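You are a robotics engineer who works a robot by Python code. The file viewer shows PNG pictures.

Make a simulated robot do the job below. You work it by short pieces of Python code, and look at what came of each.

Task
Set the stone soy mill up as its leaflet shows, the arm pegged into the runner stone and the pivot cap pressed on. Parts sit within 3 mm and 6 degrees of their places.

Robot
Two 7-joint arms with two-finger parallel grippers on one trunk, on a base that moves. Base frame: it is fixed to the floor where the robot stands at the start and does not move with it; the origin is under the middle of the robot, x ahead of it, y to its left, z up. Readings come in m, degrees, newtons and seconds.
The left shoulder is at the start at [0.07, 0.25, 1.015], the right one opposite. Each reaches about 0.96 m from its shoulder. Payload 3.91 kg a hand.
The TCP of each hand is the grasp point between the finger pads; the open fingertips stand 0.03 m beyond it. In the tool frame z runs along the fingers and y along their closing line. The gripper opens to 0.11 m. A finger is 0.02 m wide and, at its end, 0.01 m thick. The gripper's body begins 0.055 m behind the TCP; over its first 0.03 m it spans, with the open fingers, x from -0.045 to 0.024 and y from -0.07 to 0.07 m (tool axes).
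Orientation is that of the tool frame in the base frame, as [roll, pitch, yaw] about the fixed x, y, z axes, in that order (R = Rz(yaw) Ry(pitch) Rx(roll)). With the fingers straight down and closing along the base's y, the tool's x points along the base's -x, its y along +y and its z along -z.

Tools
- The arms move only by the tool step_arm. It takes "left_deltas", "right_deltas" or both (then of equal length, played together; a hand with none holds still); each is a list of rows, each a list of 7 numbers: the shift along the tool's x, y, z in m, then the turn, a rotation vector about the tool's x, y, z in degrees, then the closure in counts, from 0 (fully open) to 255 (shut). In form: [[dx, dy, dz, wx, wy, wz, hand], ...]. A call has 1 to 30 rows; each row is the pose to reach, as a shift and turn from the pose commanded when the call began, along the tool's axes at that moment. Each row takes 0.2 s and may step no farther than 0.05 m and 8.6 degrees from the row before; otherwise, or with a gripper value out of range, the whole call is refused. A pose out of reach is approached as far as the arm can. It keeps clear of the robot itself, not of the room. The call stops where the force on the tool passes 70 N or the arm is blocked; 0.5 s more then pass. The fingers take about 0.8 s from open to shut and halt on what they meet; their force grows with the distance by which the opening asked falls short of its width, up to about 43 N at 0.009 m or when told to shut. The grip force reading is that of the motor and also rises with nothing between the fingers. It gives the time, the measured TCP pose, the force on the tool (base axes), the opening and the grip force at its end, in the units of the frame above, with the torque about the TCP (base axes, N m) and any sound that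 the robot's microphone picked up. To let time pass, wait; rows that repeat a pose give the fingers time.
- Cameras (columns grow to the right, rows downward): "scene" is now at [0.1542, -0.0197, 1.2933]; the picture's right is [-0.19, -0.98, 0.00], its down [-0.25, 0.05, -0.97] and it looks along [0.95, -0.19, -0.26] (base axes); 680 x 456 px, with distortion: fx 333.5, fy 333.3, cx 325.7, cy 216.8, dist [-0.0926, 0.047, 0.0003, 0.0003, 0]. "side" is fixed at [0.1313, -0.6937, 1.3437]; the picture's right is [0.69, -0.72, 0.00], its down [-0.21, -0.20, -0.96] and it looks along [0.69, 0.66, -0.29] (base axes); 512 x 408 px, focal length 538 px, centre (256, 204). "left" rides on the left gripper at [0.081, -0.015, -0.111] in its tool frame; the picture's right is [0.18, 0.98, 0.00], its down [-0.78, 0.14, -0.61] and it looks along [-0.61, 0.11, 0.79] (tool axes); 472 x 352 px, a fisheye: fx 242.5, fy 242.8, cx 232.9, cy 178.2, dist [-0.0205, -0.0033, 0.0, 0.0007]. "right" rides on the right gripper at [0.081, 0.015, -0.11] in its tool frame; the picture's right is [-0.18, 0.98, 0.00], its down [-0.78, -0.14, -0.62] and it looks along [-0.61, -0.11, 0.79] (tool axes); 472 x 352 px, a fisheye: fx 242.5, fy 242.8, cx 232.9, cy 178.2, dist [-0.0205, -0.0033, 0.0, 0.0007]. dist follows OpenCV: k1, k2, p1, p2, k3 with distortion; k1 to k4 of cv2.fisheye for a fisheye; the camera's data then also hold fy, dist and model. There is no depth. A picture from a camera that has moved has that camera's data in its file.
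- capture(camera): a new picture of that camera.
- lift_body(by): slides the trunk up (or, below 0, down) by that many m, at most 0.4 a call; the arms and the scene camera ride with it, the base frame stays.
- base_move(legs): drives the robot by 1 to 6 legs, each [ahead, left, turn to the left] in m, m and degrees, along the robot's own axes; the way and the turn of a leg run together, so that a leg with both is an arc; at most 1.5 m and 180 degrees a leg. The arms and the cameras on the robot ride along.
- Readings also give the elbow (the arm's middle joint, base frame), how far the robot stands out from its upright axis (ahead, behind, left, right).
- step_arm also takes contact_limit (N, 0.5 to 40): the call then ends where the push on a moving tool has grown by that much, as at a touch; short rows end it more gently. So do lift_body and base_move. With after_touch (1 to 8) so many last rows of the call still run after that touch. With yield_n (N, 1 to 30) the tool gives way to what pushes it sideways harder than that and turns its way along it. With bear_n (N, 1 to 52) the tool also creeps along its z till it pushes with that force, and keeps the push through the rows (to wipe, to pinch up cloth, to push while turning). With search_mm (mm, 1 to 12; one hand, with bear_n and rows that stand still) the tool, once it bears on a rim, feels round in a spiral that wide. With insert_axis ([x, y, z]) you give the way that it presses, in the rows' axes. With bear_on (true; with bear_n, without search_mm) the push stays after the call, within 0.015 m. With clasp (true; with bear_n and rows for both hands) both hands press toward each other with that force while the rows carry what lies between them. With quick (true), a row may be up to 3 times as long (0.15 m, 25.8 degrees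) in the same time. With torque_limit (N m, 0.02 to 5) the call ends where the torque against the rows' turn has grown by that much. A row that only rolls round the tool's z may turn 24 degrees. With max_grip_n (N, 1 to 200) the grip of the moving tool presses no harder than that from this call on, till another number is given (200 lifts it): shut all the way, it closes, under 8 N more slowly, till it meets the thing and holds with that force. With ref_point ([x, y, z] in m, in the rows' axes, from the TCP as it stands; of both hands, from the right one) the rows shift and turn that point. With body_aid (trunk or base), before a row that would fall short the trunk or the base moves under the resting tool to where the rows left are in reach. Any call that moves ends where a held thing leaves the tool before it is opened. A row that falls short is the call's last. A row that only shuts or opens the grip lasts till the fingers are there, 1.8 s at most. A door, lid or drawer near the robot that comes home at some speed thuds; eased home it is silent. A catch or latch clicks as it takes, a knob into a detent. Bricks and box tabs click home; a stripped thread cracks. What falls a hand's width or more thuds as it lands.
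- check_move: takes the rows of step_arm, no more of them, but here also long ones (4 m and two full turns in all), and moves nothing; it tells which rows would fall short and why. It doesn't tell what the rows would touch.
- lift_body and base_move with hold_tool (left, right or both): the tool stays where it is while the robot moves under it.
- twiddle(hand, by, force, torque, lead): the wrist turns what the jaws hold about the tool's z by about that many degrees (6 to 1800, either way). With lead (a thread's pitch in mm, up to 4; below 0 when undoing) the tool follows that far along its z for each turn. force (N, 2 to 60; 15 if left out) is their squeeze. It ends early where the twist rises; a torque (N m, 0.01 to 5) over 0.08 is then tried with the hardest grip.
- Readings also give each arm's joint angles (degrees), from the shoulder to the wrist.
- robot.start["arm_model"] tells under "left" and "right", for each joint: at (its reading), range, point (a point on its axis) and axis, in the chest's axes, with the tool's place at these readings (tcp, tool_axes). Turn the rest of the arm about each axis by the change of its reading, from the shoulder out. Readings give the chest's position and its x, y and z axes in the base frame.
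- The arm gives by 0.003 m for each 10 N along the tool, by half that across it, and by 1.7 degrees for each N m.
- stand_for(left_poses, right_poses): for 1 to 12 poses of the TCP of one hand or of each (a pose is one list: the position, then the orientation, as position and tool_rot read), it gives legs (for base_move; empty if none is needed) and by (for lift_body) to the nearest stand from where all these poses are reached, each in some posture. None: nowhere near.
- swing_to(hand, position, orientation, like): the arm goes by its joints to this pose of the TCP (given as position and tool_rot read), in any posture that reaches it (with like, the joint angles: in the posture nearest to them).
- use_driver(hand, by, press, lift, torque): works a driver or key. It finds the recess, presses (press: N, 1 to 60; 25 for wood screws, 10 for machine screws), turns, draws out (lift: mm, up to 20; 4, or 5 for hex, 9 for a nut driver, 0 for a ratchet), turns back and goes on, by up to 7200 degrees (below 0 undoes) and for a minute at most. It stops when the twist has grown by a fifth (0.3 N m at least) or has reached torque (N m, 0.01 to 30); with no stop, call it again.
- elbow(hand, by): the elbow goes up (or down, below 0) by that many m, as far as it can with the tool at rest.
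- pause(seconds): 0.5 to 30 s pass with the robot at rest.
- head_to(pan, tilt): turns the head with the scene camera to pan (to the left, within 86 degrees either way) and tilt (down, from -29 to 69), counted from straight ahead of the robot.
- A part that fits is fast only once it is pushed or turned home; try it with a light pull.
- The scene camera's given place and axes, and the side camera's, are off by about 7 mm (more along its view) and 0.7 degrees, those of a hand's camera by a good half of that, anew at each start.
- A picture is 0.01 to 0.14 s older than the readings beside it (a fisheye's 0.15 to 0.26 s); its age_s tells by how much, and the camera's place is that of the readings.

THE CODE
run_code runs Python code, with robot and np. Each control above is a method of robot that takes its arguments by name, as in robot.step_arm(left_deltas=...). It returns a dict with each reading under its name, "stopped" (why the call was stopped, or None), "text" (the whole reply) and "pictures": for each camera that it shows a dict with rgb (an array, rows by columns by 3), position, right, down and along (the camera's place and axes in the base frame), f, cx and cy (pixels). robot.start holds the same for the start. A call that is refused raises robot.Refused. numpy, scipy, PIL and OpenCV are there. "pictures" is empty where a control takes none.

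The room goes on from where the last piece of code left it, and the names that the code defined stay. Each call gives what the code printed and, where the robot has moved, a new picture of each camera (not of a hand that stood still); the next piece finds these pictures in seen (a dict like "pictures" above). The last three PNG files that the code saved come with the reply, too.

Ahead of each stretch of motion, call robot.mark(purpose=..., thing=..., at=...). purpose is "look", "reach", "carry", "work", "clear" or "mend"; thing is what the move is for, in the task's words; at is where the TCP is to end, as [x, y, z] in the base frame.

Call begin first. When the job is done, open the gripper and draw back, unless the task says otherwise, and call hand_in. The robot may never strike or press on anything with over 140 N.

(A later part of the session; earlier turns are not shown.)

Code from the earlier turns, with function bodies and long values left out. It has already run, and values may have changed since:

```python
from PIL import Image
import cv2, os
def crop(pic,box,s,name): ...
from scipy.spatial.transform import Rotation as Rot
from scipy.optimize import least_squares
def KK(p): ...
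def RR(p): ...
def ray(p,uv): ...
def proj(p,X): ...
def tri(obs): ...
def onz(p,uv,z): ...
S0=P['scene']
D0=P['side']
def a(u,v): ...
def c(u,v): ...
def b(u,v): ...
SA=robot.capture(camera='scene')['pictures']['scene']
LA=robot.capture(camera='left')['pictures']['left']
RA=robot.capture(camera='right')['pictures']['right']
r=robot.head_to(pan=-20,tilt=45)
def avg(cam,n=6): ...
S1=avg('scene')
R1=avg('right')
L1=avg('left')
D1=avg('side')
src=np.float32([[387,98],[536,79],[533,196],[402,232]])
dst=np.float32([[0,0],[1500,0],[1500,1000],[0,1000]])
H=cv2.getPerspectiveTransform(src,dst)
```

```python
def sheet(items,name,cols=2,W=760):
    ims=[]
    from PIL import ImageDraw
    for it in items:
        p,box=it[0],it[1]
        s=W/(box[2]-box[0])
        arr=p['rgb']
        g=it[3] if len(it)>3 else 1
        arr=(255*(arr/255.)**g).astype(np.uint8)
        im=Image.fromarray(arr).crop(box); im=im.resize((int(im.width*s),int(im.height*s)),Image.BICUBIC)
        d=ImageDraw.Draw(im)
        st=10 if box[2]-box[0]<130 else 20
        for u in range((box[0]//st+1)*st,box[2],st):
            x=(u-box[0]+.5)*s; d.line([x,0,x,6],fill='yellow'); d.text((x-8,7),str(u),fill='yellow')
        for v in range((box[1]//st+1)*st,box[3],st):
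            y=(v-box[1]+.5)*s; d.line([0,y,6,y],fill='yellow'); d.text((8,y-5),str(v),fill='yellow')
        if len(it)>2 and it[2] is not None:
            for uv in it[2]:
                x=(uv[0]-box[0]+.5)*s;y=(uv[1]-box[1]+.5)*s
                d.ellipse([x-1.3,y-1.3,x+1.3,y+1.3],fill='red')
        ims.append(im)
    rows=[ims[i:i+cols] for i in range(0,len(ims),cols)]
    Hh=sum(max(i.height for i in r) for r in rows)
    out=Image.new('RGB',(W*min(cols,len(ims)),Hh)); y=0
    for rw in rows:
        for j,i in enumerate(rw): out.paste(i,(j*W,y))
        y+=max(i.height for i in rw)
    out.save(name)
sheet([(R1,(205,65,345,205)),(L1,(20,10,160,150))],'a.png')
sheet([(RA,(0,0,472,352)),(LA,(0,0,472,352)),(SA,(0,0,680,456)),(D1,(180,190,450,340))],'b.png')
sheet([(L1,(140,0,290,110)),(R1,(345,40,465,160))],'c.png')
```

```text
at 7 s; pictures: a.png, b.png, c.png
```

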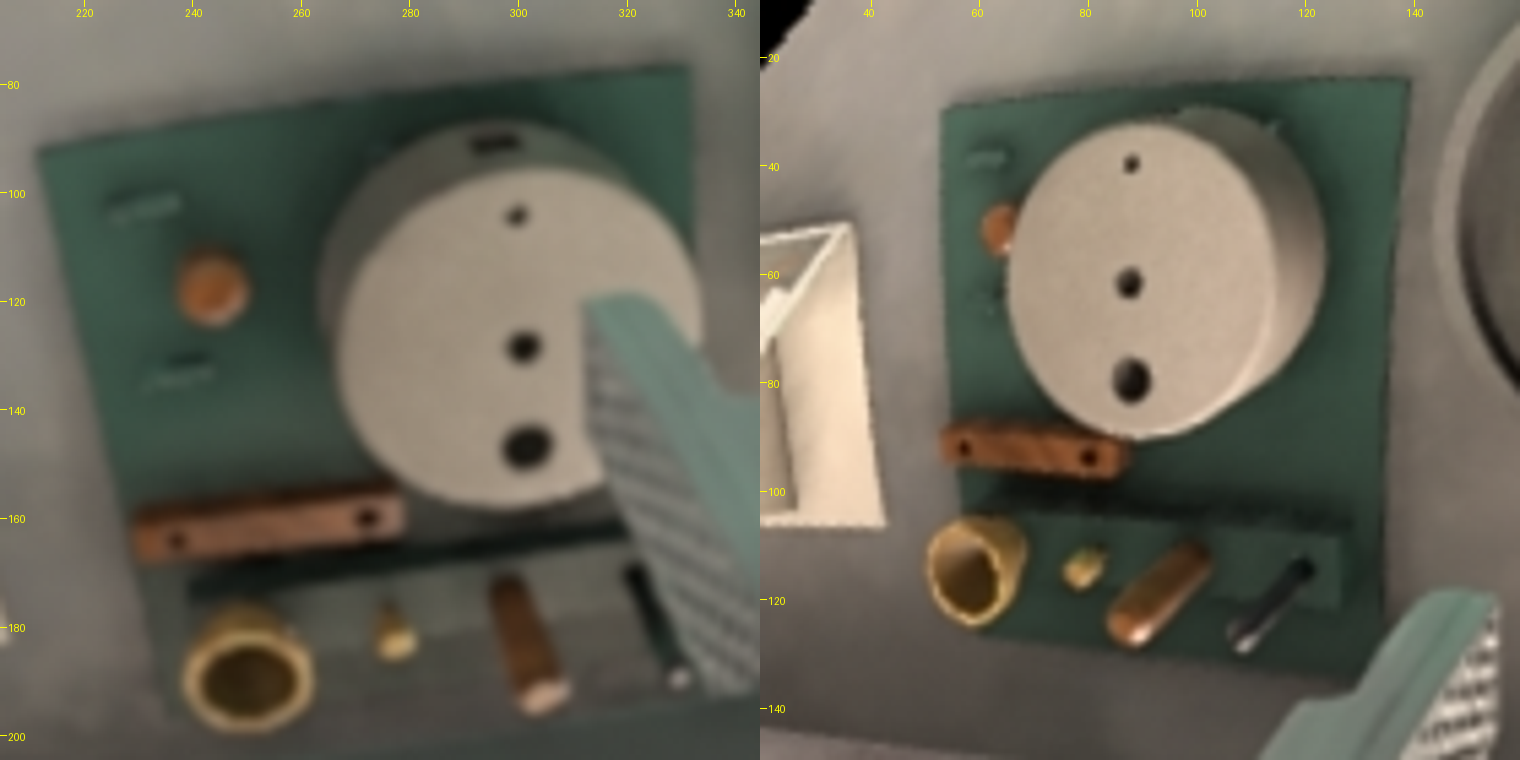

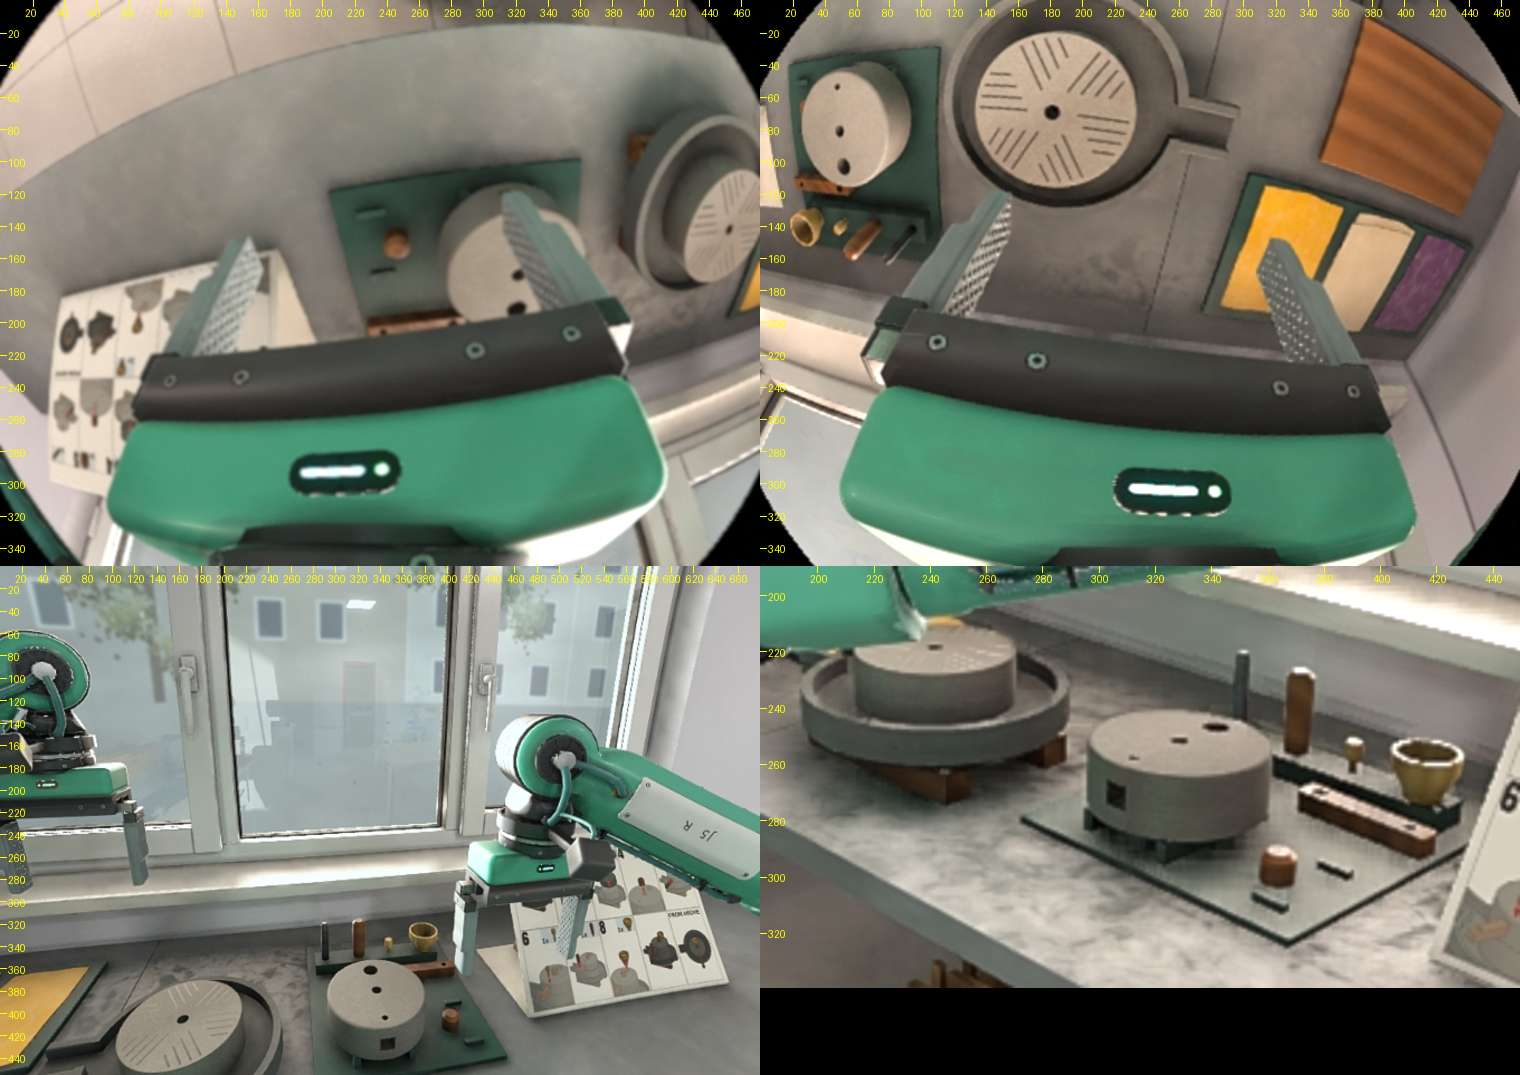

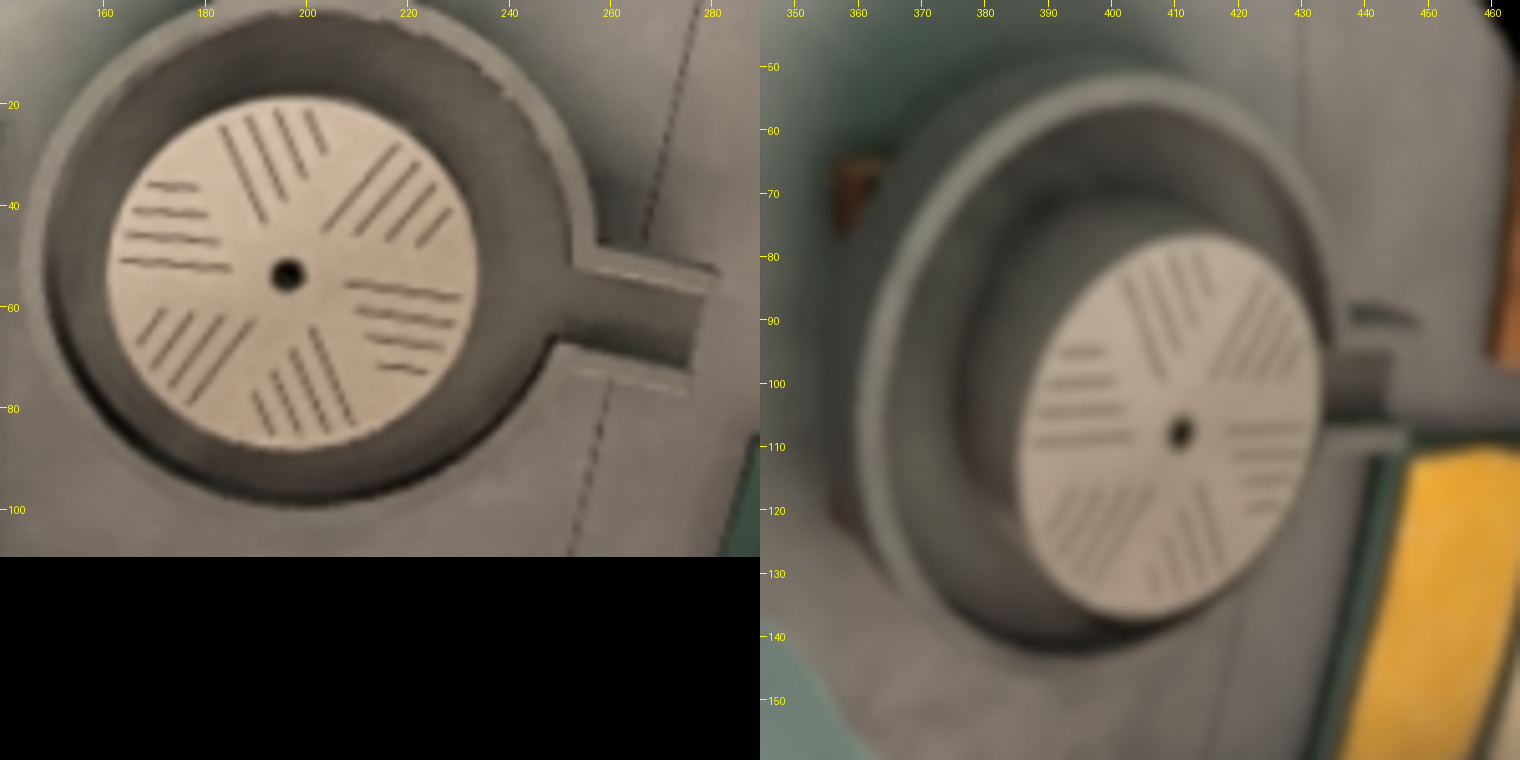

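```python
V={'S0':(S0,'scene'),'SA':(SA,'scene'),'S1':(S1,'scene'),'D1':(D1,'side'),'RA':(RA,'right'),'R1':(R1,'right'),'LA':(LA,'left'),'L1':(L1,'left')}
def blob(p,uv,r,it=3):
    g=p['rgb'].astype(float).mean(2); u,v=uv
    for _ in range(it):
        u0,v0=int(round(u)),int(round(v)); R=int(np.ceil(r))+2
        yy,xx=np.mgrid[max(v0-R,0):min(v0+R+1,g.shape[0]),max(u0-R,0):min(u0+R+1,g.shape[1])]
        w=g[yy,xx]; d=np.hypot(xx-u,yy-v)
        bg=np.median(w[(d>r)&(d<=r+1.5)]); lo=w[d<=r].min()
        m=np.clip((bg-w)/(bg-lo+1e-6)-0.15,0,0.55)*(d<=r)
        u=(m*xx).sum()/m.sum(); v=(m*yy).sum()/m.sum()
    return (float(u),float(v))
def pk(box,W,x,y,x0=0,y0=0):
    s=W/(box[2]-box[0]); return (box[0]+(x-x0)/s-.5,box[1]+(y-y0)/s-.5)
OB={}
def add(v,n,uv,r=None,s=0.5):
    if r: uv=blob(V[v][0],uv,r); s=0.25
    OB[(v,n)]=(uv,s)
f=lambda x,y:pk((225,155,395,305),1190,x,y)
for n,xy,r in [('rc',(481,512),5),('rp',(533,646),4),('rf',(442,411),7),('as',(826,314),2.5),('pin',(161,177),None),('han',(351,137),None),('fun',(714,142),None),('cap',(860,567),None),('t1',(1112,722),None),('t2',(248,970),None),('sock',(557,755),None),('pinb',(195,349),None)]: add('S1',n,f(*xy),r)
add('S1','bh',pk((55,220,245,360),1140,619,292),6)
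f=lambda x,y:pk((205,65,345,205),760,x,y)
for n,xy,r in [('rc',(524,347),5),('rp',(516,215),4),('rf',(526,447),7),('as',(177,540),2.5),('ab',(367,518),3),('pin',(680,679),None),('han',(545,696),None),('fun',(249,680),None),('t1',(36,152),None),('t2',(691,65),None),('sock',(496,144),None),('peg',(397,645),None)]: add('R1',n,f(*xy),r)
add('R1','bh',pk((345,40,465,160),760,1181,433,760),4)
f=lambda x,y:pk((20,10,160,150),760,x,y,760)
for n,xy,r in [('rc',(1129,283),4.5),('rp',(1131,163),3.5),('rf',(1131,381),6),('as',(964,448),2.5),('ab',(1089,457),2.7),('pin',(1240,640),None),('fun',(964,578),None),('t1',(942,110),None),('t2',(1410,78),None),('pinb',(1302,569),None)]: add('L1',n,f(*xy),r)
add('L1','bh',pk((140,0,290,110),760,288,275),6)
f=lambda x,y:pk((0,0,472,352),760,x,y)
for n,xy,r in [('rc',(518,275),5.5),('bh',(729,229),4),('t1',(329,191),None),('t2',(581,159),None)]: add('RA',n,f(*xy),r,0.8)
f=lambda x,y:pk((0,0,472,352),760,x,y,760)
for n,xy,r in [('rc',(840,131),5),('rp',(837,87),3.5),('rf',(844,166),7),('bh',(1052,112),7.5),('t2',(941,47),None)]: add('LA',n,f(*xy),r,0.8)
f=lambda x,y:pk((0,0,680,456),760,x,y,0,566)
for n,xy,r in [('rc',(376,990),6),('rp',(385,1017),4),('rf',(370,970),8),('bh',(183,1019),7),('sock',(388,1044),None)]: add('SA',n,f(*xy),r,0.8)
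for n,pa,pc,r in [('rc',a(793,251),c(436,328),4),('rp',a(788,290),c(372,352),3),('rf',a(797,219),c(487,309),None),('sock',a(787,347),c(346,406),None),('pin',a(710,123),c(526,203),None),('han',a(806,123),c(608,230),None),('peg',a(895,187),c(684,327),None),('fun',a(995,166),c(788,340),None),('cap',a(992,331),c(577,483),None),('bh',a(316,256),c(88,195),4),('t1',a(1105,424),c(591,612),None),('as',a(1037,256),c(764,451),None)]:
    add('S0',n,pa,r); add('D1',n,pc,r)
CAL={k:np.zeros(6) for k in ['scene','side','left','right']}
def corr(p,e):
    q=dict(p); R=RR(p); U,_,Vt=np.linalg.svd(R); R=U@Vt
    q['position']=np.array(p['position'])+R@e[:3]; R2=R@Rot.from_rotvec(e[3:]).as_matrix()
    q['right'],q['down'],q['along']=R2.T; return q
PT={};VE={}
def BA(verbose=True):
    names=sorted({n for v,n in OB if sum(1 for v2,n2 in OB if n2==n)>=2}); vs=list(V); cams=list(CAL)
    X0=[tri([(corr(V[v][0],CAL[V[v][1]]),OB[(v,n)][0]) for v in vs if (v,n) in OB])[0] for n in names]
    x0=np.r_[np.concatenate([CAL[k] for k in cams]),np.zeros(6*len(vs)),np.ravel(X0)]
    byv={v:[n for n in names if (v,n) in OB] for v in vs}
    def res(x,det=False):
        C=x[:24].reshape(4,6);E=x[24:24+6*len(vs)].reshape(-1,6);X=x[24+6*len(vs):].reshape(-1,3);out=[];dd={}
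        for i,v in enumerate(vs):
            if not byv[v]: continue
            q=corr(V[v][0],C[cams.index(V[v][1])]+E[i])
            e=proj(q,X[[names.index(n) for n in byv[v]]])-np.array([OB[(v,n)][0] for n in byv[v]])
            dd[v]={n:e[j].round(1).tolist() for j,n in enumerate(byv[v]) if np.abs(e[j]).max()>0.8}
            z=(e/np.array([OB[(v,n)][1] for n in byv[v]])[:,None]).ravel()
            out.append(np.sign(z)*np.sqrt(2*4*(np.sqrt(1+z*z/4)-1)))
        for i,k in enumerate(cams):
            s=1 if k in('scene','side') else .55
            out.append(C[i]/np.r_[.004*s,.004*s,.006*s,[np.radians(.45)*s]*3])
        for i,v in enumerate(vs):
            s=np.r_[[.003]*3,[np.radians(.25)]*3] if v=='S0' else np.r_[[.0004]*3,[np.radians(.07)]*3]
            out.append(E[i]/s)
        return dd if det else np.concatenate(out)
    so=least_squares(res,x0,x_scale=1e-3); x=so.x
    cov=np.linalg.inv(so.jac.T@so.jac); sd=np.sqrt(np.diag(cov))
    for i,k in enumerate(cams): CAL[k]=x[6*i:6*i+6]
    for i,v in enumerate(vs): VE[v]=x[24+6*i:30+6*i]
    o=24+6*len(vs)
    for i,n in enumerate(names):
        PT[n]=x[o+3*i:o+3*i+3]
        if verbose: print(n,PT[n],(sd[o+3*i:o+3*i+3]*1000).round(1))
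    if verbose:
        for k in cams: print(k,(CAL[k][:3]*1000).round(1),np.degrees(CAL[k][3:]).round(2))
        print('cost',so.cost,len(so.fun),{k:v for k,v in res(x,True).items() if v})
def cv_(v): return corr(V[v][0],CAL[V[v][1]]+VE.get(v,0))
BA()
```

```text
ab [ 1.1787 -0.0949  0.8254] [2.6 2.  3. ]
as [ 1.1688 -0.1832  0.8242] [2.6 2.1 2.8]
bh [1.0635 0.2462 0.9032] [2.  1.8 2.4]
cap [ 1.0503 -0.137   0.831 ] [2.6 2.  2.7]
fun [ 1.2251 -0.1641  0.8683] [2.8 2.1 2.8]
han [ 1.2371 -0.0347  0.9033] [3.1 2.  2.8]
peg [ 1.2311 -0.094   0.8557] [3.4 2.1 3.1]
pin [1.243  0.0295 0.9044] [2.7 1.9 2.6]
pinb [1.2407 0.0299 0.828 ] [3.5 2.3 4. ]
rc [ 1.0782 -0.022   0.88  ] [2.1 1.8 2.3]
rf [ 1.1242 -0.0256  0.8796] [2.2 1.8 2.4]
rp [ 1.0235 -0.0173  0.8798] [2.  1.8 2.3]
sock [ 1.0039 -0.0156  0.8543] [2.1 1.8 2.5]
t1 [ 0.9792 -0.1924  0.8036] [2.2 2.  2.6]
t2 [1.0021 0.0847 0.8027] [2.2 1.9 3. ]
scene [-1.1  4.3 -7.5] [-0.3  -0.21 -0.24]
side [ 1.9  2.2 -1.7] [-0.11  0.01  0.21]
left [-2.   0.3  1.1] [-0.14 -0.03 -0.28]
right [ 1.6  0.2 -1.4] [ 0.12 -0.31  0.33]
cost 30.140636962924717 222 {'S0': {'rp': [-0.2, -1.6]}, 'S1': {'t2': [0.0, 1.1]}, 'R1': {'fun': [-0.0, 0.9]}}
at 7 s; pictures: none, as the robot has not moved
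```

```python
from PIL import ImageDraw
YAW=np.radians(-4.7); EX=np.array([np.cos(YAW),np.sin(YAW),0]); EY=np.array([-np.sin(YAW),np.cos(YAW),0]); EZ=np.array([0,0,1.])
def ortho(p,O,U,W,hu,hw,px=700,step=0.01,g=0.8,circ=(),grid=True):
    # picture of plane through O; picture right = U, picture up = W ; ticks in mm
    s=2*hu/px; ny=int(round(2*hw/s))
    uu,ww=np.meshgrid((np.arange(px)+.5)*s-hu,hw-(np.arange(ny)+.5)*s)
    X=np.array(O)+uu[...,None]*U+ww[...,None]*W
    uv=proj(p,X.reshape(-1,3)).reshape(ny,px,2).astype(np.float32)
    im=cv2.remap(p['rgb'],uv[...,0],uv[...,1],cv2.INTER_CUBIC); im=(255*(im/255.)**g).astype(np.uint8)
    im=Image.fromarray(im); d=ImageDraw.Draw(im)
    for k in range(-int(hu/step),int(hu/step)+1):
        x=(k*step+hu)/s; d.line([x,0,x,6],fill='yellow'); d.text((x-8,7),str(int(round(k*step*1000))),fill='yellow')
        if grid:
            for j in range(-int(hw/step),int(hw/step)+1):
                y=(hw-j*step)/s; d.point([(x,y),(x+1,y),(x,y+1),(x-1,y),(x,y-1)],fill='cyan' if (k and j) else 'red')
    for j in range(-int(hw/step),int(hw/step)+1):
        y=(hw-j*step)/s; d.line([0,y,6,y],fill='yellow'); d.text((8,y-5),str(int(round(j*step*1000))),fill='yellow')
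    for (cu,cw,r) in circ:
        for t in np.linspace(0,2*np.pi,60):
            x=(cu+r*np.cos(t)+hu)/s;y=(hw-cw-r*np.sin(t))/s; d.ellipse([x-1,y-1,x+1,y+1],fill='red')
    return im
def tile(ims,name,cols=2):
    rows=[ims[i:i+cols] for i in range(0,len(ims),cols)]
    out=Image.new('RGB',(max(sum(i.width for i in r) for r in rows),sum(max(i.height for i in r) for r in rows)));y=0
    for rw in rows:
        x=0
        for i in rw: out.paste(i,(x,y)); x+=i.width
        y+=max(i.height for i in rw)
    out.save(name)
tile([ortho(cv_(v),PT['rc'],-EY,EX,.09,.09,600,circ=[(0,0,.075)]) for v in ['S1','R1','LA','L1']],'a.png')
tile([ortho(cv_(v),PT['bh'],-EY,EX,.2,.13,800,step=.02,circ=[(0,0,.075)]) for v in ['S1','LA','L1','R1']],'b.png')
def vplane(v,O,hu,hw,px=700,step=.01):
    p=cv_(v); n=np.array(O)-p['position']; n[2]=0; n/=np.linalg.norm(n)
    return ortho(p,O,np.cross(n,EZ),EZ,hu,hw,px,step)
O=np.r_[PT['peg'][:2],0.85]
tile([ortho(cv_(v),O+0.03*EY,-EY,EZ,.14,.07,900) for v in ['S1','D1','SA']],'c.png',1)
```

```text
at 7 s; pictures: a.png, b.png, c.png
```

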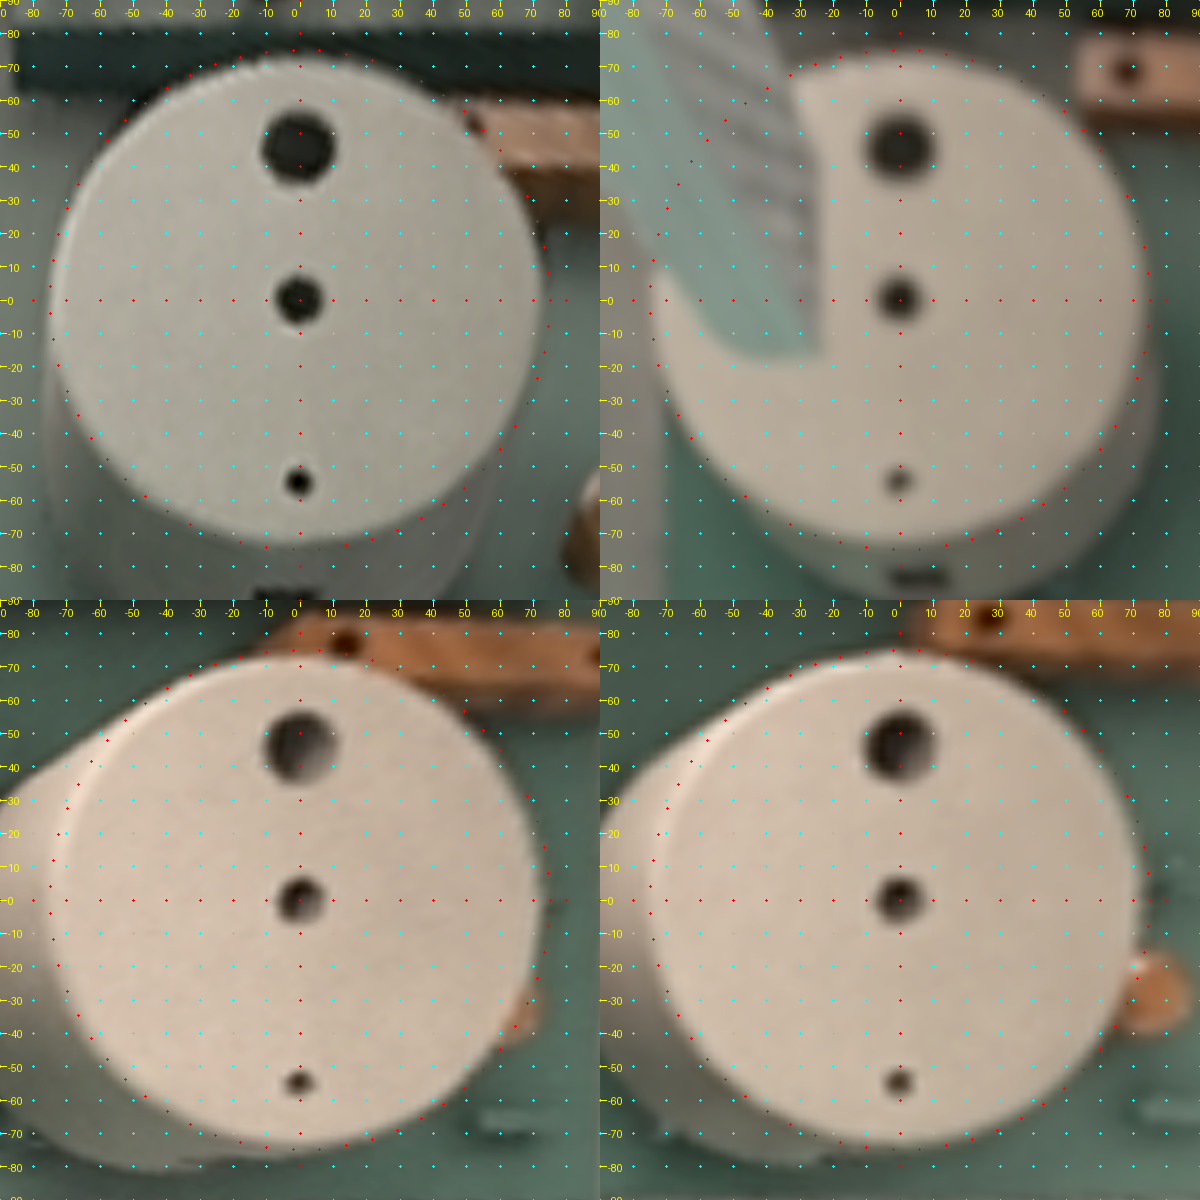

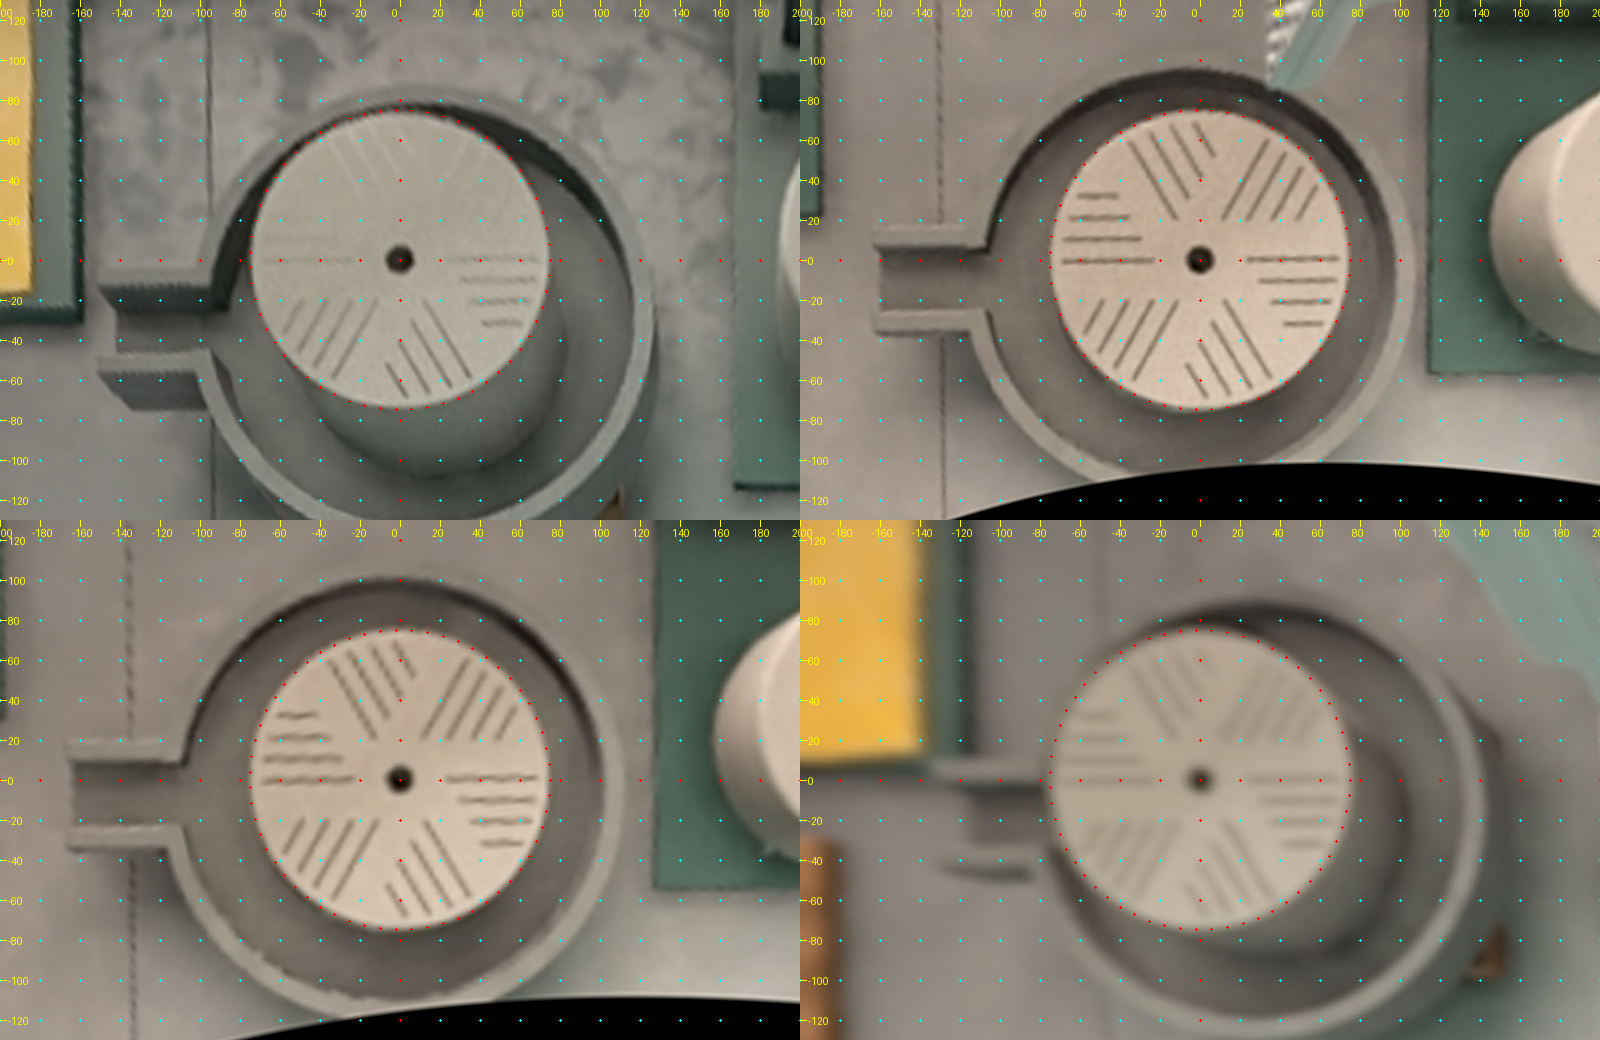

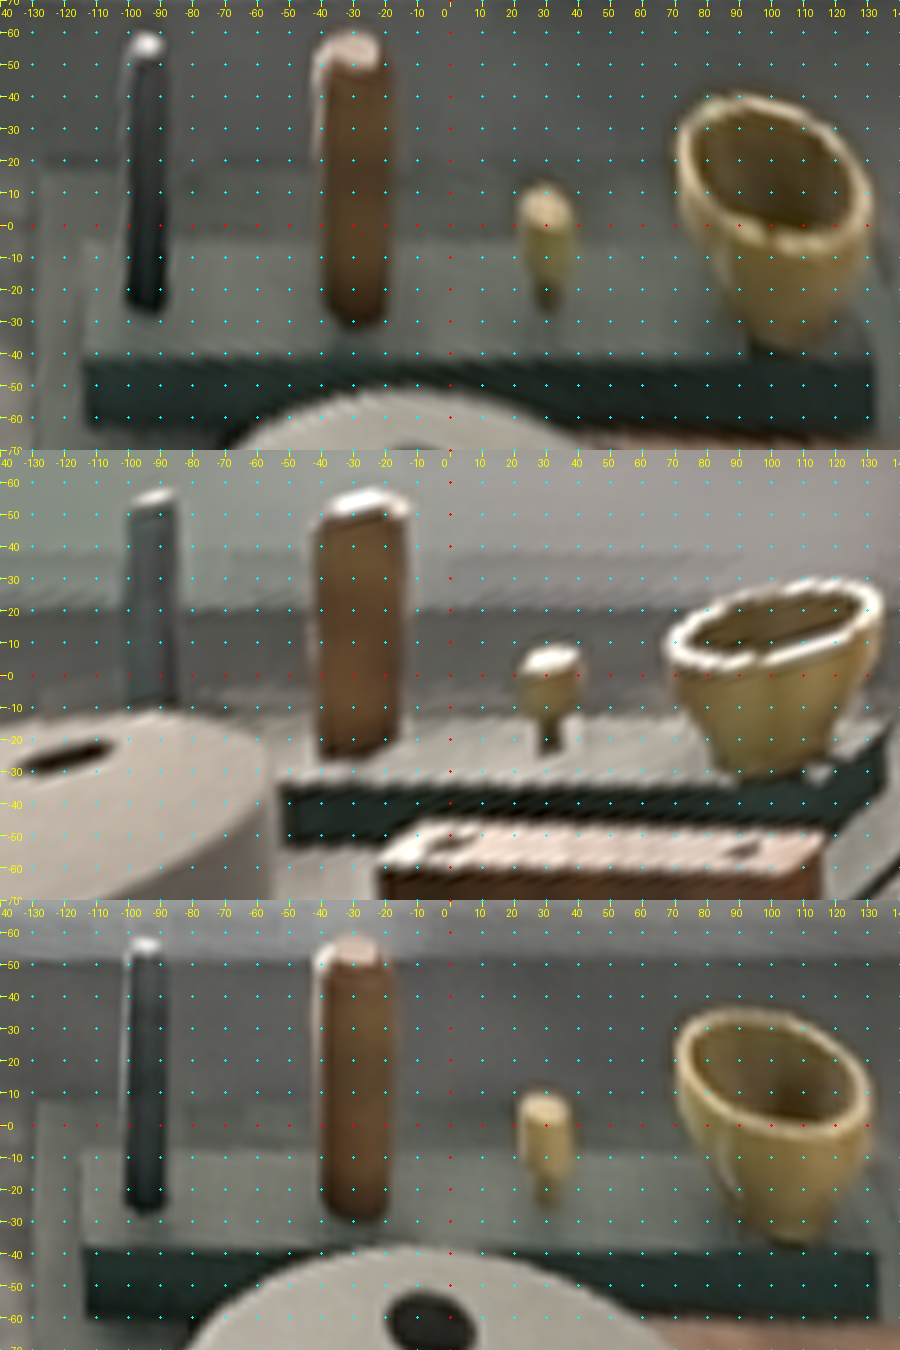

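```python
from scipy.spatial.transform import Slerp
ST={}
def upd(r):
    ST.update({k:v for k,v in r.items() if k not in('pictures',)}); return r
upd(r)
def pose(h): return np.array(ST[h+'_position'],float),Rot.from_euler('xyz',ST[h+'_tool_rot'],degrees=True).as_matrix()
def frame(z,x):
    z=np.array(z,float);z/=np.linalg.norm(z);x=np.array(x,float);x-=z*(x@z);x/=np.linalg.norm(x);return np.c_[x,np.cross(z,x),z]
RDOWN=frame(-EZ,-EX)
def cnt(w): return float(np.clip(255*(1-w/0.11),0,255))
GR={'left':0.,'right':0.}
CMD={h:pose(h) for h in GR}
def path(h,wps,n=None,v=0.04,w=7.0,blend=0.04,start=None):
    # wps: list of (pos,R,grip counts); rounded corners, eased speed
    p0,R0=start or CMD[h]; Ps=[p0];Rs=[R0];Gs=[GR[h]]
    for p,R,g in wps:
        Ps.append(np.array(p,float));Rs.append(Rs[-1] if R is None else R);Gs.append(Gs[-1] if g is None else g)
    L=[max(np.linalg.norm(Ps[i+1]-Ps[i]),np.degrees(Rot.from_matrix(Rs[i].T@Rs[i+1]).magnitude())*v/w,1e-5) for i in range(len(wps))]
    s=np.r_[0,np.cumsum(L)]; tot=s[-1]
    if n is None: n=min(30,max(2,int(np.ceil(tot/v))+(3 if tot>0.1 else 1)))
    vel=np.array([min(1,(i+1)/2.5,(n-i)/3.5) for i in range(n)]); ss=np.cumsum(vel)/vel.sum()*tot
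    sl=Slerp(s,Rot.from_matrix(Rs)); Ps=np.array(Ps); out=[]
    for t in ss:
        t=min(t,tot); b=min(blend,t,tot-t); tt=np.clip(t+np.linspace(-b,b,9),0,tot)
        out.append((np.array([np.interp(tt,s,Ps[:,k]).mean() for k in range(3)]),sl(tt).mean().as_matrix(),float(np.interp(t,s,Gs))))
    return out
def rows(h,pts,start=None):
    p0,R0=start or CMD[h]
    return [list(map(float,np.r_[R0.T@(p-p0),np.degrees(Rot.from_matrix(R0.T@R).as_rotvec()),g])) for p,R,g in pts]
def brief(r,hs=('left','right')):
    print('t',r['time'],'stopped:',r['stopped'])
    for h in hs: print(' ',h,r[h+'_position'],r[h+'_tool_rot'],'F',r[h+'_force'],'T',r[h+'_wrist_torque'],'gap',r[h+'_finger_gap'],r[h+'_gripper_force'],'\n    q',r[h+'_joint angles'])
    keys=('time','left_','right_','trunk','robot x','stands','chest','head pan')
    for l in r['text'].split('\n'):
        if not l.startswith(keys): print('  >',l)
def run(pl,quiet=False,**kw):
    r=upd(robot.step_arm(**{h+'_deltas':rows(h,pts) for h,pts in pl.items()},**kw))
    for h,pts in pl.items():
        GR[h]=pts[-1][2]
        CMD[h]=(pts[-1][0].copy(),pts[-1][1].copy()) if not r['stopped'] and 'bear_n' not in kw and 'yield_n' not in kw else pose(h)
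    if not quiet: brief(r,list(pl))
    return r
def chk(pl):
    print(robot.check_move(**{h+'_deltas':rows(h,pts) for h,pts in pl.items()})['text'])
def snap(name,cam,n=3):
    V[name]=(avg(cam,n),cam); return V[name][0]
# sill edge: lines seen in two views
def plane(p,uv1,uv2):
    o,d1=ray(p,uv1);o,d2=ray(p,uv2);n=np.cross(d1,d2);return n/np.linalg.norm(n),o
sheet([(S1,(100,80,400,230)),(D0,(250,130,480,260))],'a.png')
TH=np.radians(35)
RCL={'right':frame(np.sin(TH)*EY-np.cos(TH)*EZ,EZ),'left':frame(-np.sin(TH)*EY-np.cos(TH)*EZ,EZ)}
pin=PT['pin']
pr=path('right',[(np.r_[pin[:2],0.965]-0.02*EX+[0,0,0.06],RDOWN,cnt(.045)),(np.r_[pin[:2],0.955],None,None)],n=20)
pl=path('left',[(PT['bh']+0.23*EY+[0,0,0.13],RCL['left'],cnt(.08))],n=20)
chk({'right':pr,'left':pl})
```

```text
Traceback (most recent call last):
  File "code9", line 6, in <module>
    upd(r)
    ~~~^^^
  File "code9", line 5, in upd
    ST.update({k:v for k,v in r.items() if k not in('pictures',)}); return r
                              ^^^^^^^
AttributeError: 'NoneType' object has no attribute 'items'
at 7 s; pictures: none, as the robot has not moved
```

```python
rr=robot.capture(camera='scene'); print(rr.keys())
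if 'left_position' in rr: upd(rr)
else: ST.update({'left_position':[1.0659,0.322,1.2847],'left_tool_rot':[-180.0,-0.1,175.6],'right_position':[0.9133,-0.124,1.2149],'right_tool_rot':[-180.0,-0.2,175.5]})
def pose(h): return np.array(ST[h+'_position'],float),Rot.from_euler('xyz',ST[h+'_tool_rot'],degrees=True).as_matrix()
def frame(z,x):
    z=np.array(z,float);z/=np.linalg.norm(z);x=np.array(x,float);x-=z*(x@z);x/=np.linalg.norm(x);return np.c_[x,np.cross(z,x),z]
RDOWN=frame(-EZ,-EX)
def cnt(w): return float(np.clip(255*(1-w/0.11),0,255))
GR={'left':0.,'right':0.}
CMD={h:pose(h) for h in GR}
def path(h,wps,n=None,v=0.04,w=7.0,blend=0.04,start=None):
    p0,R0=start or CMD[h]; Ps=[p0];Rs=[R0];Gs=[GR[h]]
    for p,R,g in wps:
        Ps.append(np.array(p,float));Rs.append(Rs[-1] if R is None else R);Gs.append(Gs[-1] if g is None else g)
    L=[max(np.linalg.norm(Ps[i+1]-Ps[i]),np.degrees(Rot.from_matrix(Rs[i].T@Rs[i+1]).magnitude())*v/w,1e-5) for i in range(len(wps))]
    s=np.r_[0,np.cumsum(L)]; tot=s[-1]
    if n is None: n=min(30,max(2,int(np.ceil(tot/v))+(3 if tot>0.1 else 1)))
    vel=np.array([min(1,(i+1)/2.5,(n-i)/3.5) for i in range(n)]); ss=np.cumsum(vel)/vel.sum()*tot
    sl=Slerp(s,Rot.from_matrix(Rs)); Ps=np.array(Ps); out=[]
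    for t in ss:
        t=min(t,tot); b=min(blend,t,tot-t); tt=np.clip(t+np.linspace(-b,b,9),0,tot)
        out.append((np.array([np.interp(tt,s,Ps[:,k]).mean() for k in range(3)]),sl(tt).mean().as_matrix(),float(np.interp(t,s,Gs))))
    return out
def rows(h,pts,start=None):
    p0,R0=start or CMD[h]
    return [list(map(float,np.r_[R0.T@(p-p0),np.degrees(Rot.from_matrix(R0.T@R).as_rotvec()),g])) for p,R,g in pts]
def brief(r,hs=('left','right')):
    print('t',r['time'],'stopped:',r['stopped'])
    for h in hs: print(' ',h,r[h+'_position'],r[h+'_tool_rot'],'F',r[h+'_force'],'T',r[h+'_wrist_torque'],'gap',r[h+'_finger_gap'],r[h+'_gripper_force'],'\n    q',r[h+'_joint angles'])
    keys=('time','left_','right_','trunk','robot x','stands','chest','head pan')
    for l in r['text'].split('\n'):
        if not l.startswith(keys): print('  >',l)
def run(pl,quiet=False,**kw):
    r=upd(robot.step_arm(**{h+'_deltas':rows(h,pts) for h,pts in pl.items()},**kw))
    for h,pts in pl.items():
        GR[h]=pts[-1][2]
        CMD[h]=(pts[-1][0].copy(),pts[-1][1].copy()) if not r['stopped'] and 'bear_n' not in kw and 'yield_n' not in kw else pose(h)
    if not quiet: brief(r,list(pl))
    return r
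def chk(pl):
    print(robot.check_move(**{h+'_deltas':rows(h,pts) for h,pts in pl.items()})['text'])
def snap(name,cam,n=3):
    V[name]=(avg(cam,n),cam); return V[name][0]
sheet([(S1,(100,80,400,230)),(D0,(250,130,480,260))],'a.png')
TH=np.radians(35)
RCL={'right':frame(np.sin(TH)*EY-np.cos(TH)*EZ,EZ),'left':frame(-np.sin(TH)*EY-np.cos(TH)*EZ,EZ)}
pin=PT['pin']
pr=path('right',[(np.r_[pin[:2],0.965]-0.02*EX+[0,0,0.06],RDOWN,cnt(.045)),(np.r_[pin[:2],0.955],None,None)],n=20)
pl=path('left',[(PT['bh']+0.23*EY+[0,0,0.13],RCL['left'],cnt(.08))],n=20)
chk({'right':pr,'left':pl})
print(CMD)
```

```text
dict_keys(['stopped', 'text', 'taken', 'pictures'])
every row is in reach
{'left': (array([1.0659, 0.322 , 1.2847]), array([[-0.9971,  0.0767, -0.0017],
       [ 0.0767,  0.9971,  0.0001],
       [ 0.0017, -0.    , -1.    ]])), 'right': (array([ 0.9133, -0.124 ,  1.2149]), array([[-0.9969,  0.0785, -0.0035],
       [ 0.0785,  0.9969,  0.0003],
       [ 0.0035, -0.    , -1.    ]]))}
at 7 s; pictures: scene, side, a.png
```

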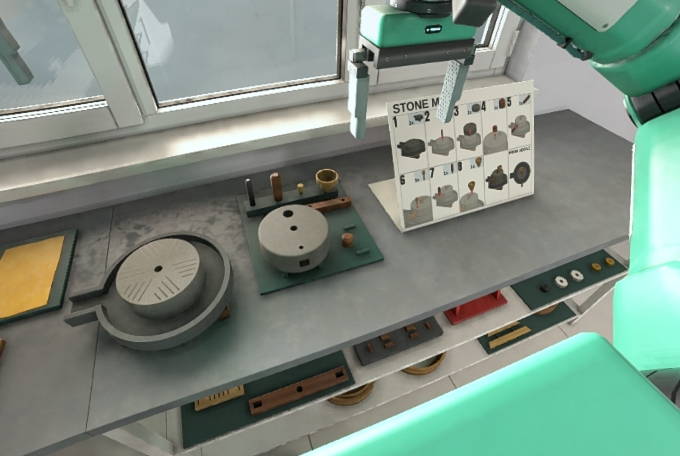

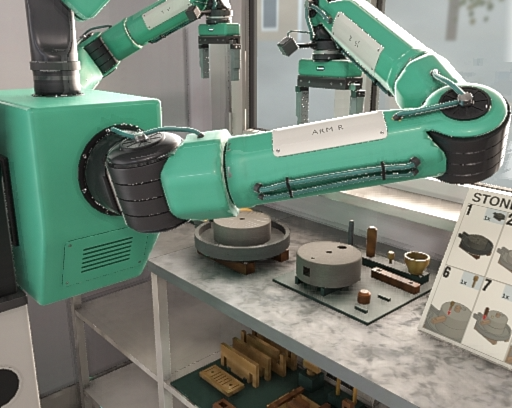

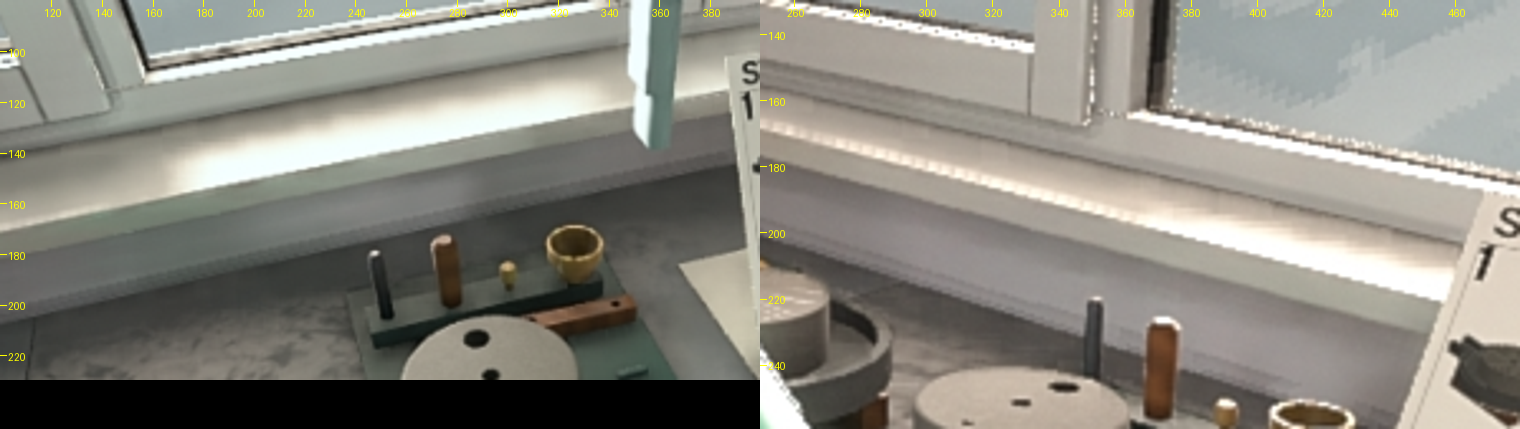

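```python
o1,d1=ray(cv_('S1'),(220,152));o2,d2=ray(cv_('D1'),(380,204))
M=np.array([EX,EZ]); t=np.linalg.solve(np.c_[M@d1,-M@d2],M@(o2-o1)); sill=o1+t[0]*d1
print('sill',sill,'behind pin by',(sill-pin)@EX)
if (sill-pin)@EX>0.1:
    robot.mark(purpose="reach",thing="pivot pin",at=[float(pin[0]),float(pin[1]),0.885])
    pr=path('right',[(np.r_[pin[:2],1.02]-0.02*EX,RDOWN,cnt(.045)),(np.r_[pin[:2],0.95],None,None)],n=16)
    pl=path('left',[(PT['bh']+0.23*EY+[0,0,0.13],RCL['left'],cnt(.08))],n=16)
    res=run({'right':pr,'left':pl})
    print(res['right_elbow'],res['left_elbow'],res['chest position'])
```

```text
sill [1.3386 0.0685 0.933 ] behind pin by 0.09206332682634566
at 7 s; pictures: none, as the robot has not moved
```

```python
robot.mark(purpose="reach",thing="pivot pin",at=[float(pin[0]),float(pin[1]),0.885])
pr=path('right',[(np.r_[pin[:2],1.02]-0.02*EX,RDOWN,cnt(.045)),(np.r_[pin[:2],0.95],None,None)],n=16)
pl=path('left',[(PT['bh']+0.23*EY+[0,0,0.13],RCL['left'],cnt(.08))],n=16)
res=run({'right':pr,'left':pl})
print(res['right_elbow'],res['left_elbow'],res['chest position'],CMD['right'][0],CMD['left'][0])
```

```text
t 11.6 stopped: None
  right [1.2436, 0.0301, 0.9514] [-179.7, 0.1, 175.5] F [0.4, -0.7, 0.3] T [-0.02, -0.02, 0.01] gap 0.0447 0.1 
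    q [90.2, 9.6, -94.1, 52.8, -87.7, 86.6, -136.8]
  left [1.0814, 0.4779, 1.0352] [179.8, -35.1, -94.6] F [-0.5, 0.0, 0.6] T [-0.02, -0.02, 0.03] gap 0.08 0.0 
    q [103.1, 71.3, -102.3, 97.1, -53.5, 75.3, -69.2]
  > left joints allow a turn about the tool's z of: [100.0, -250.0]
  > right joints allow a turn about the tool's z of: [310.0, -30.0]
[0.9375, -0.1828, 1.1647] [0.7533, 0.7515, 1.1955] [0.4973, 0.1481, 1.1656] [1.243  0.0295 0.95  ] [1.0824 0.4754 1.0332]
at 12 s; pictures: scene, right, left, side
```

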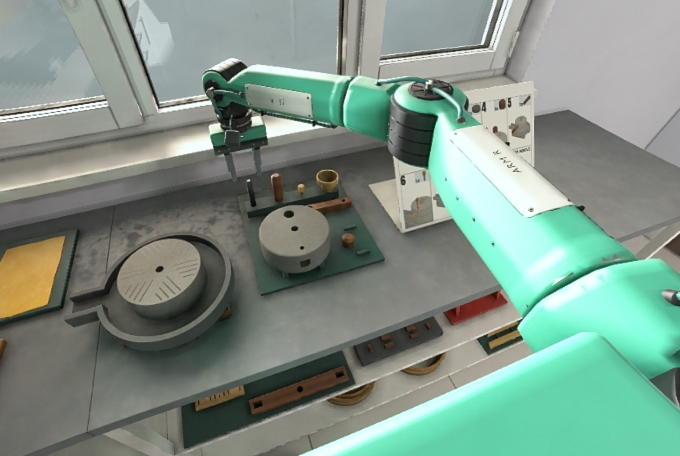

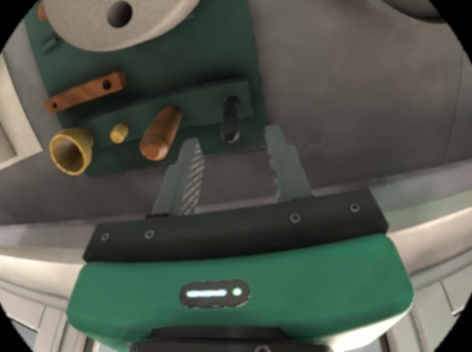

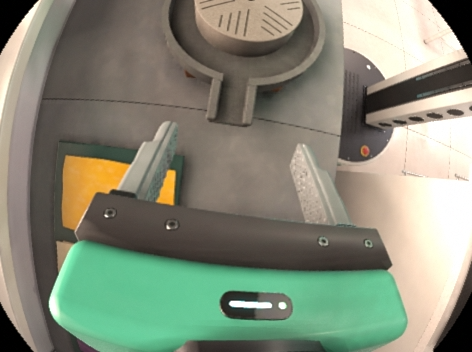

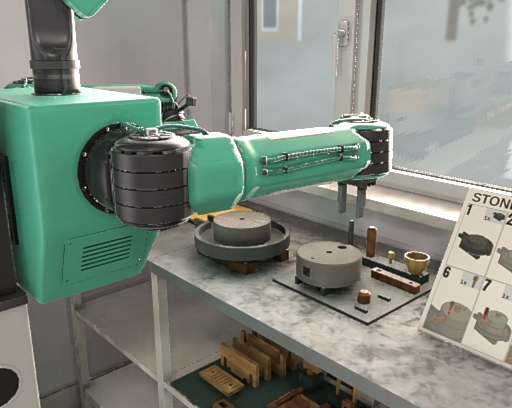

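```python
snap('R2','right');snap('L2','left');snap('S2','scene');snap('D2','side')
def tp(h,X):
    p,R=pose(h); return p+np.atleast_2d(X)@R.T
def fing(h):
    g=ST[h+'_finger_gap']/2
    return tp(h,[[x,s*(g+t),z] for x in(-.01,.01) for s in(-1,1) for t,z in((0,.03),(.01,.03),(0,0))])
def circ3(C,r,n=24,ax=None):
    t=np.linspace(0,2*np.pi,n,endpoint=False); return np.array(C)+r*(np.cos(t)[:,None]*EX+np.sin(t)[:,None]*EY)
pts=np.r_[fing('right'),np.array(list(PT.values()))]
sheet([(V['R2'][0],(170,75,310,185),proj(cv_('R2'),pts),0.6),(V['R2'][0],(30,0,210,185),proj(cv_('R2'),pts),0.6)],'a.png')
sheet([(V['S2'][0],(215,140,295,220),proj(cv_('S2'),pts),0.7),(V['D2'][0],(315,170,395,250),proj(cv_('D2'),pts),0.7)],'b.png')
```

```text
at 12 s; pictures: a.png, b.png
```

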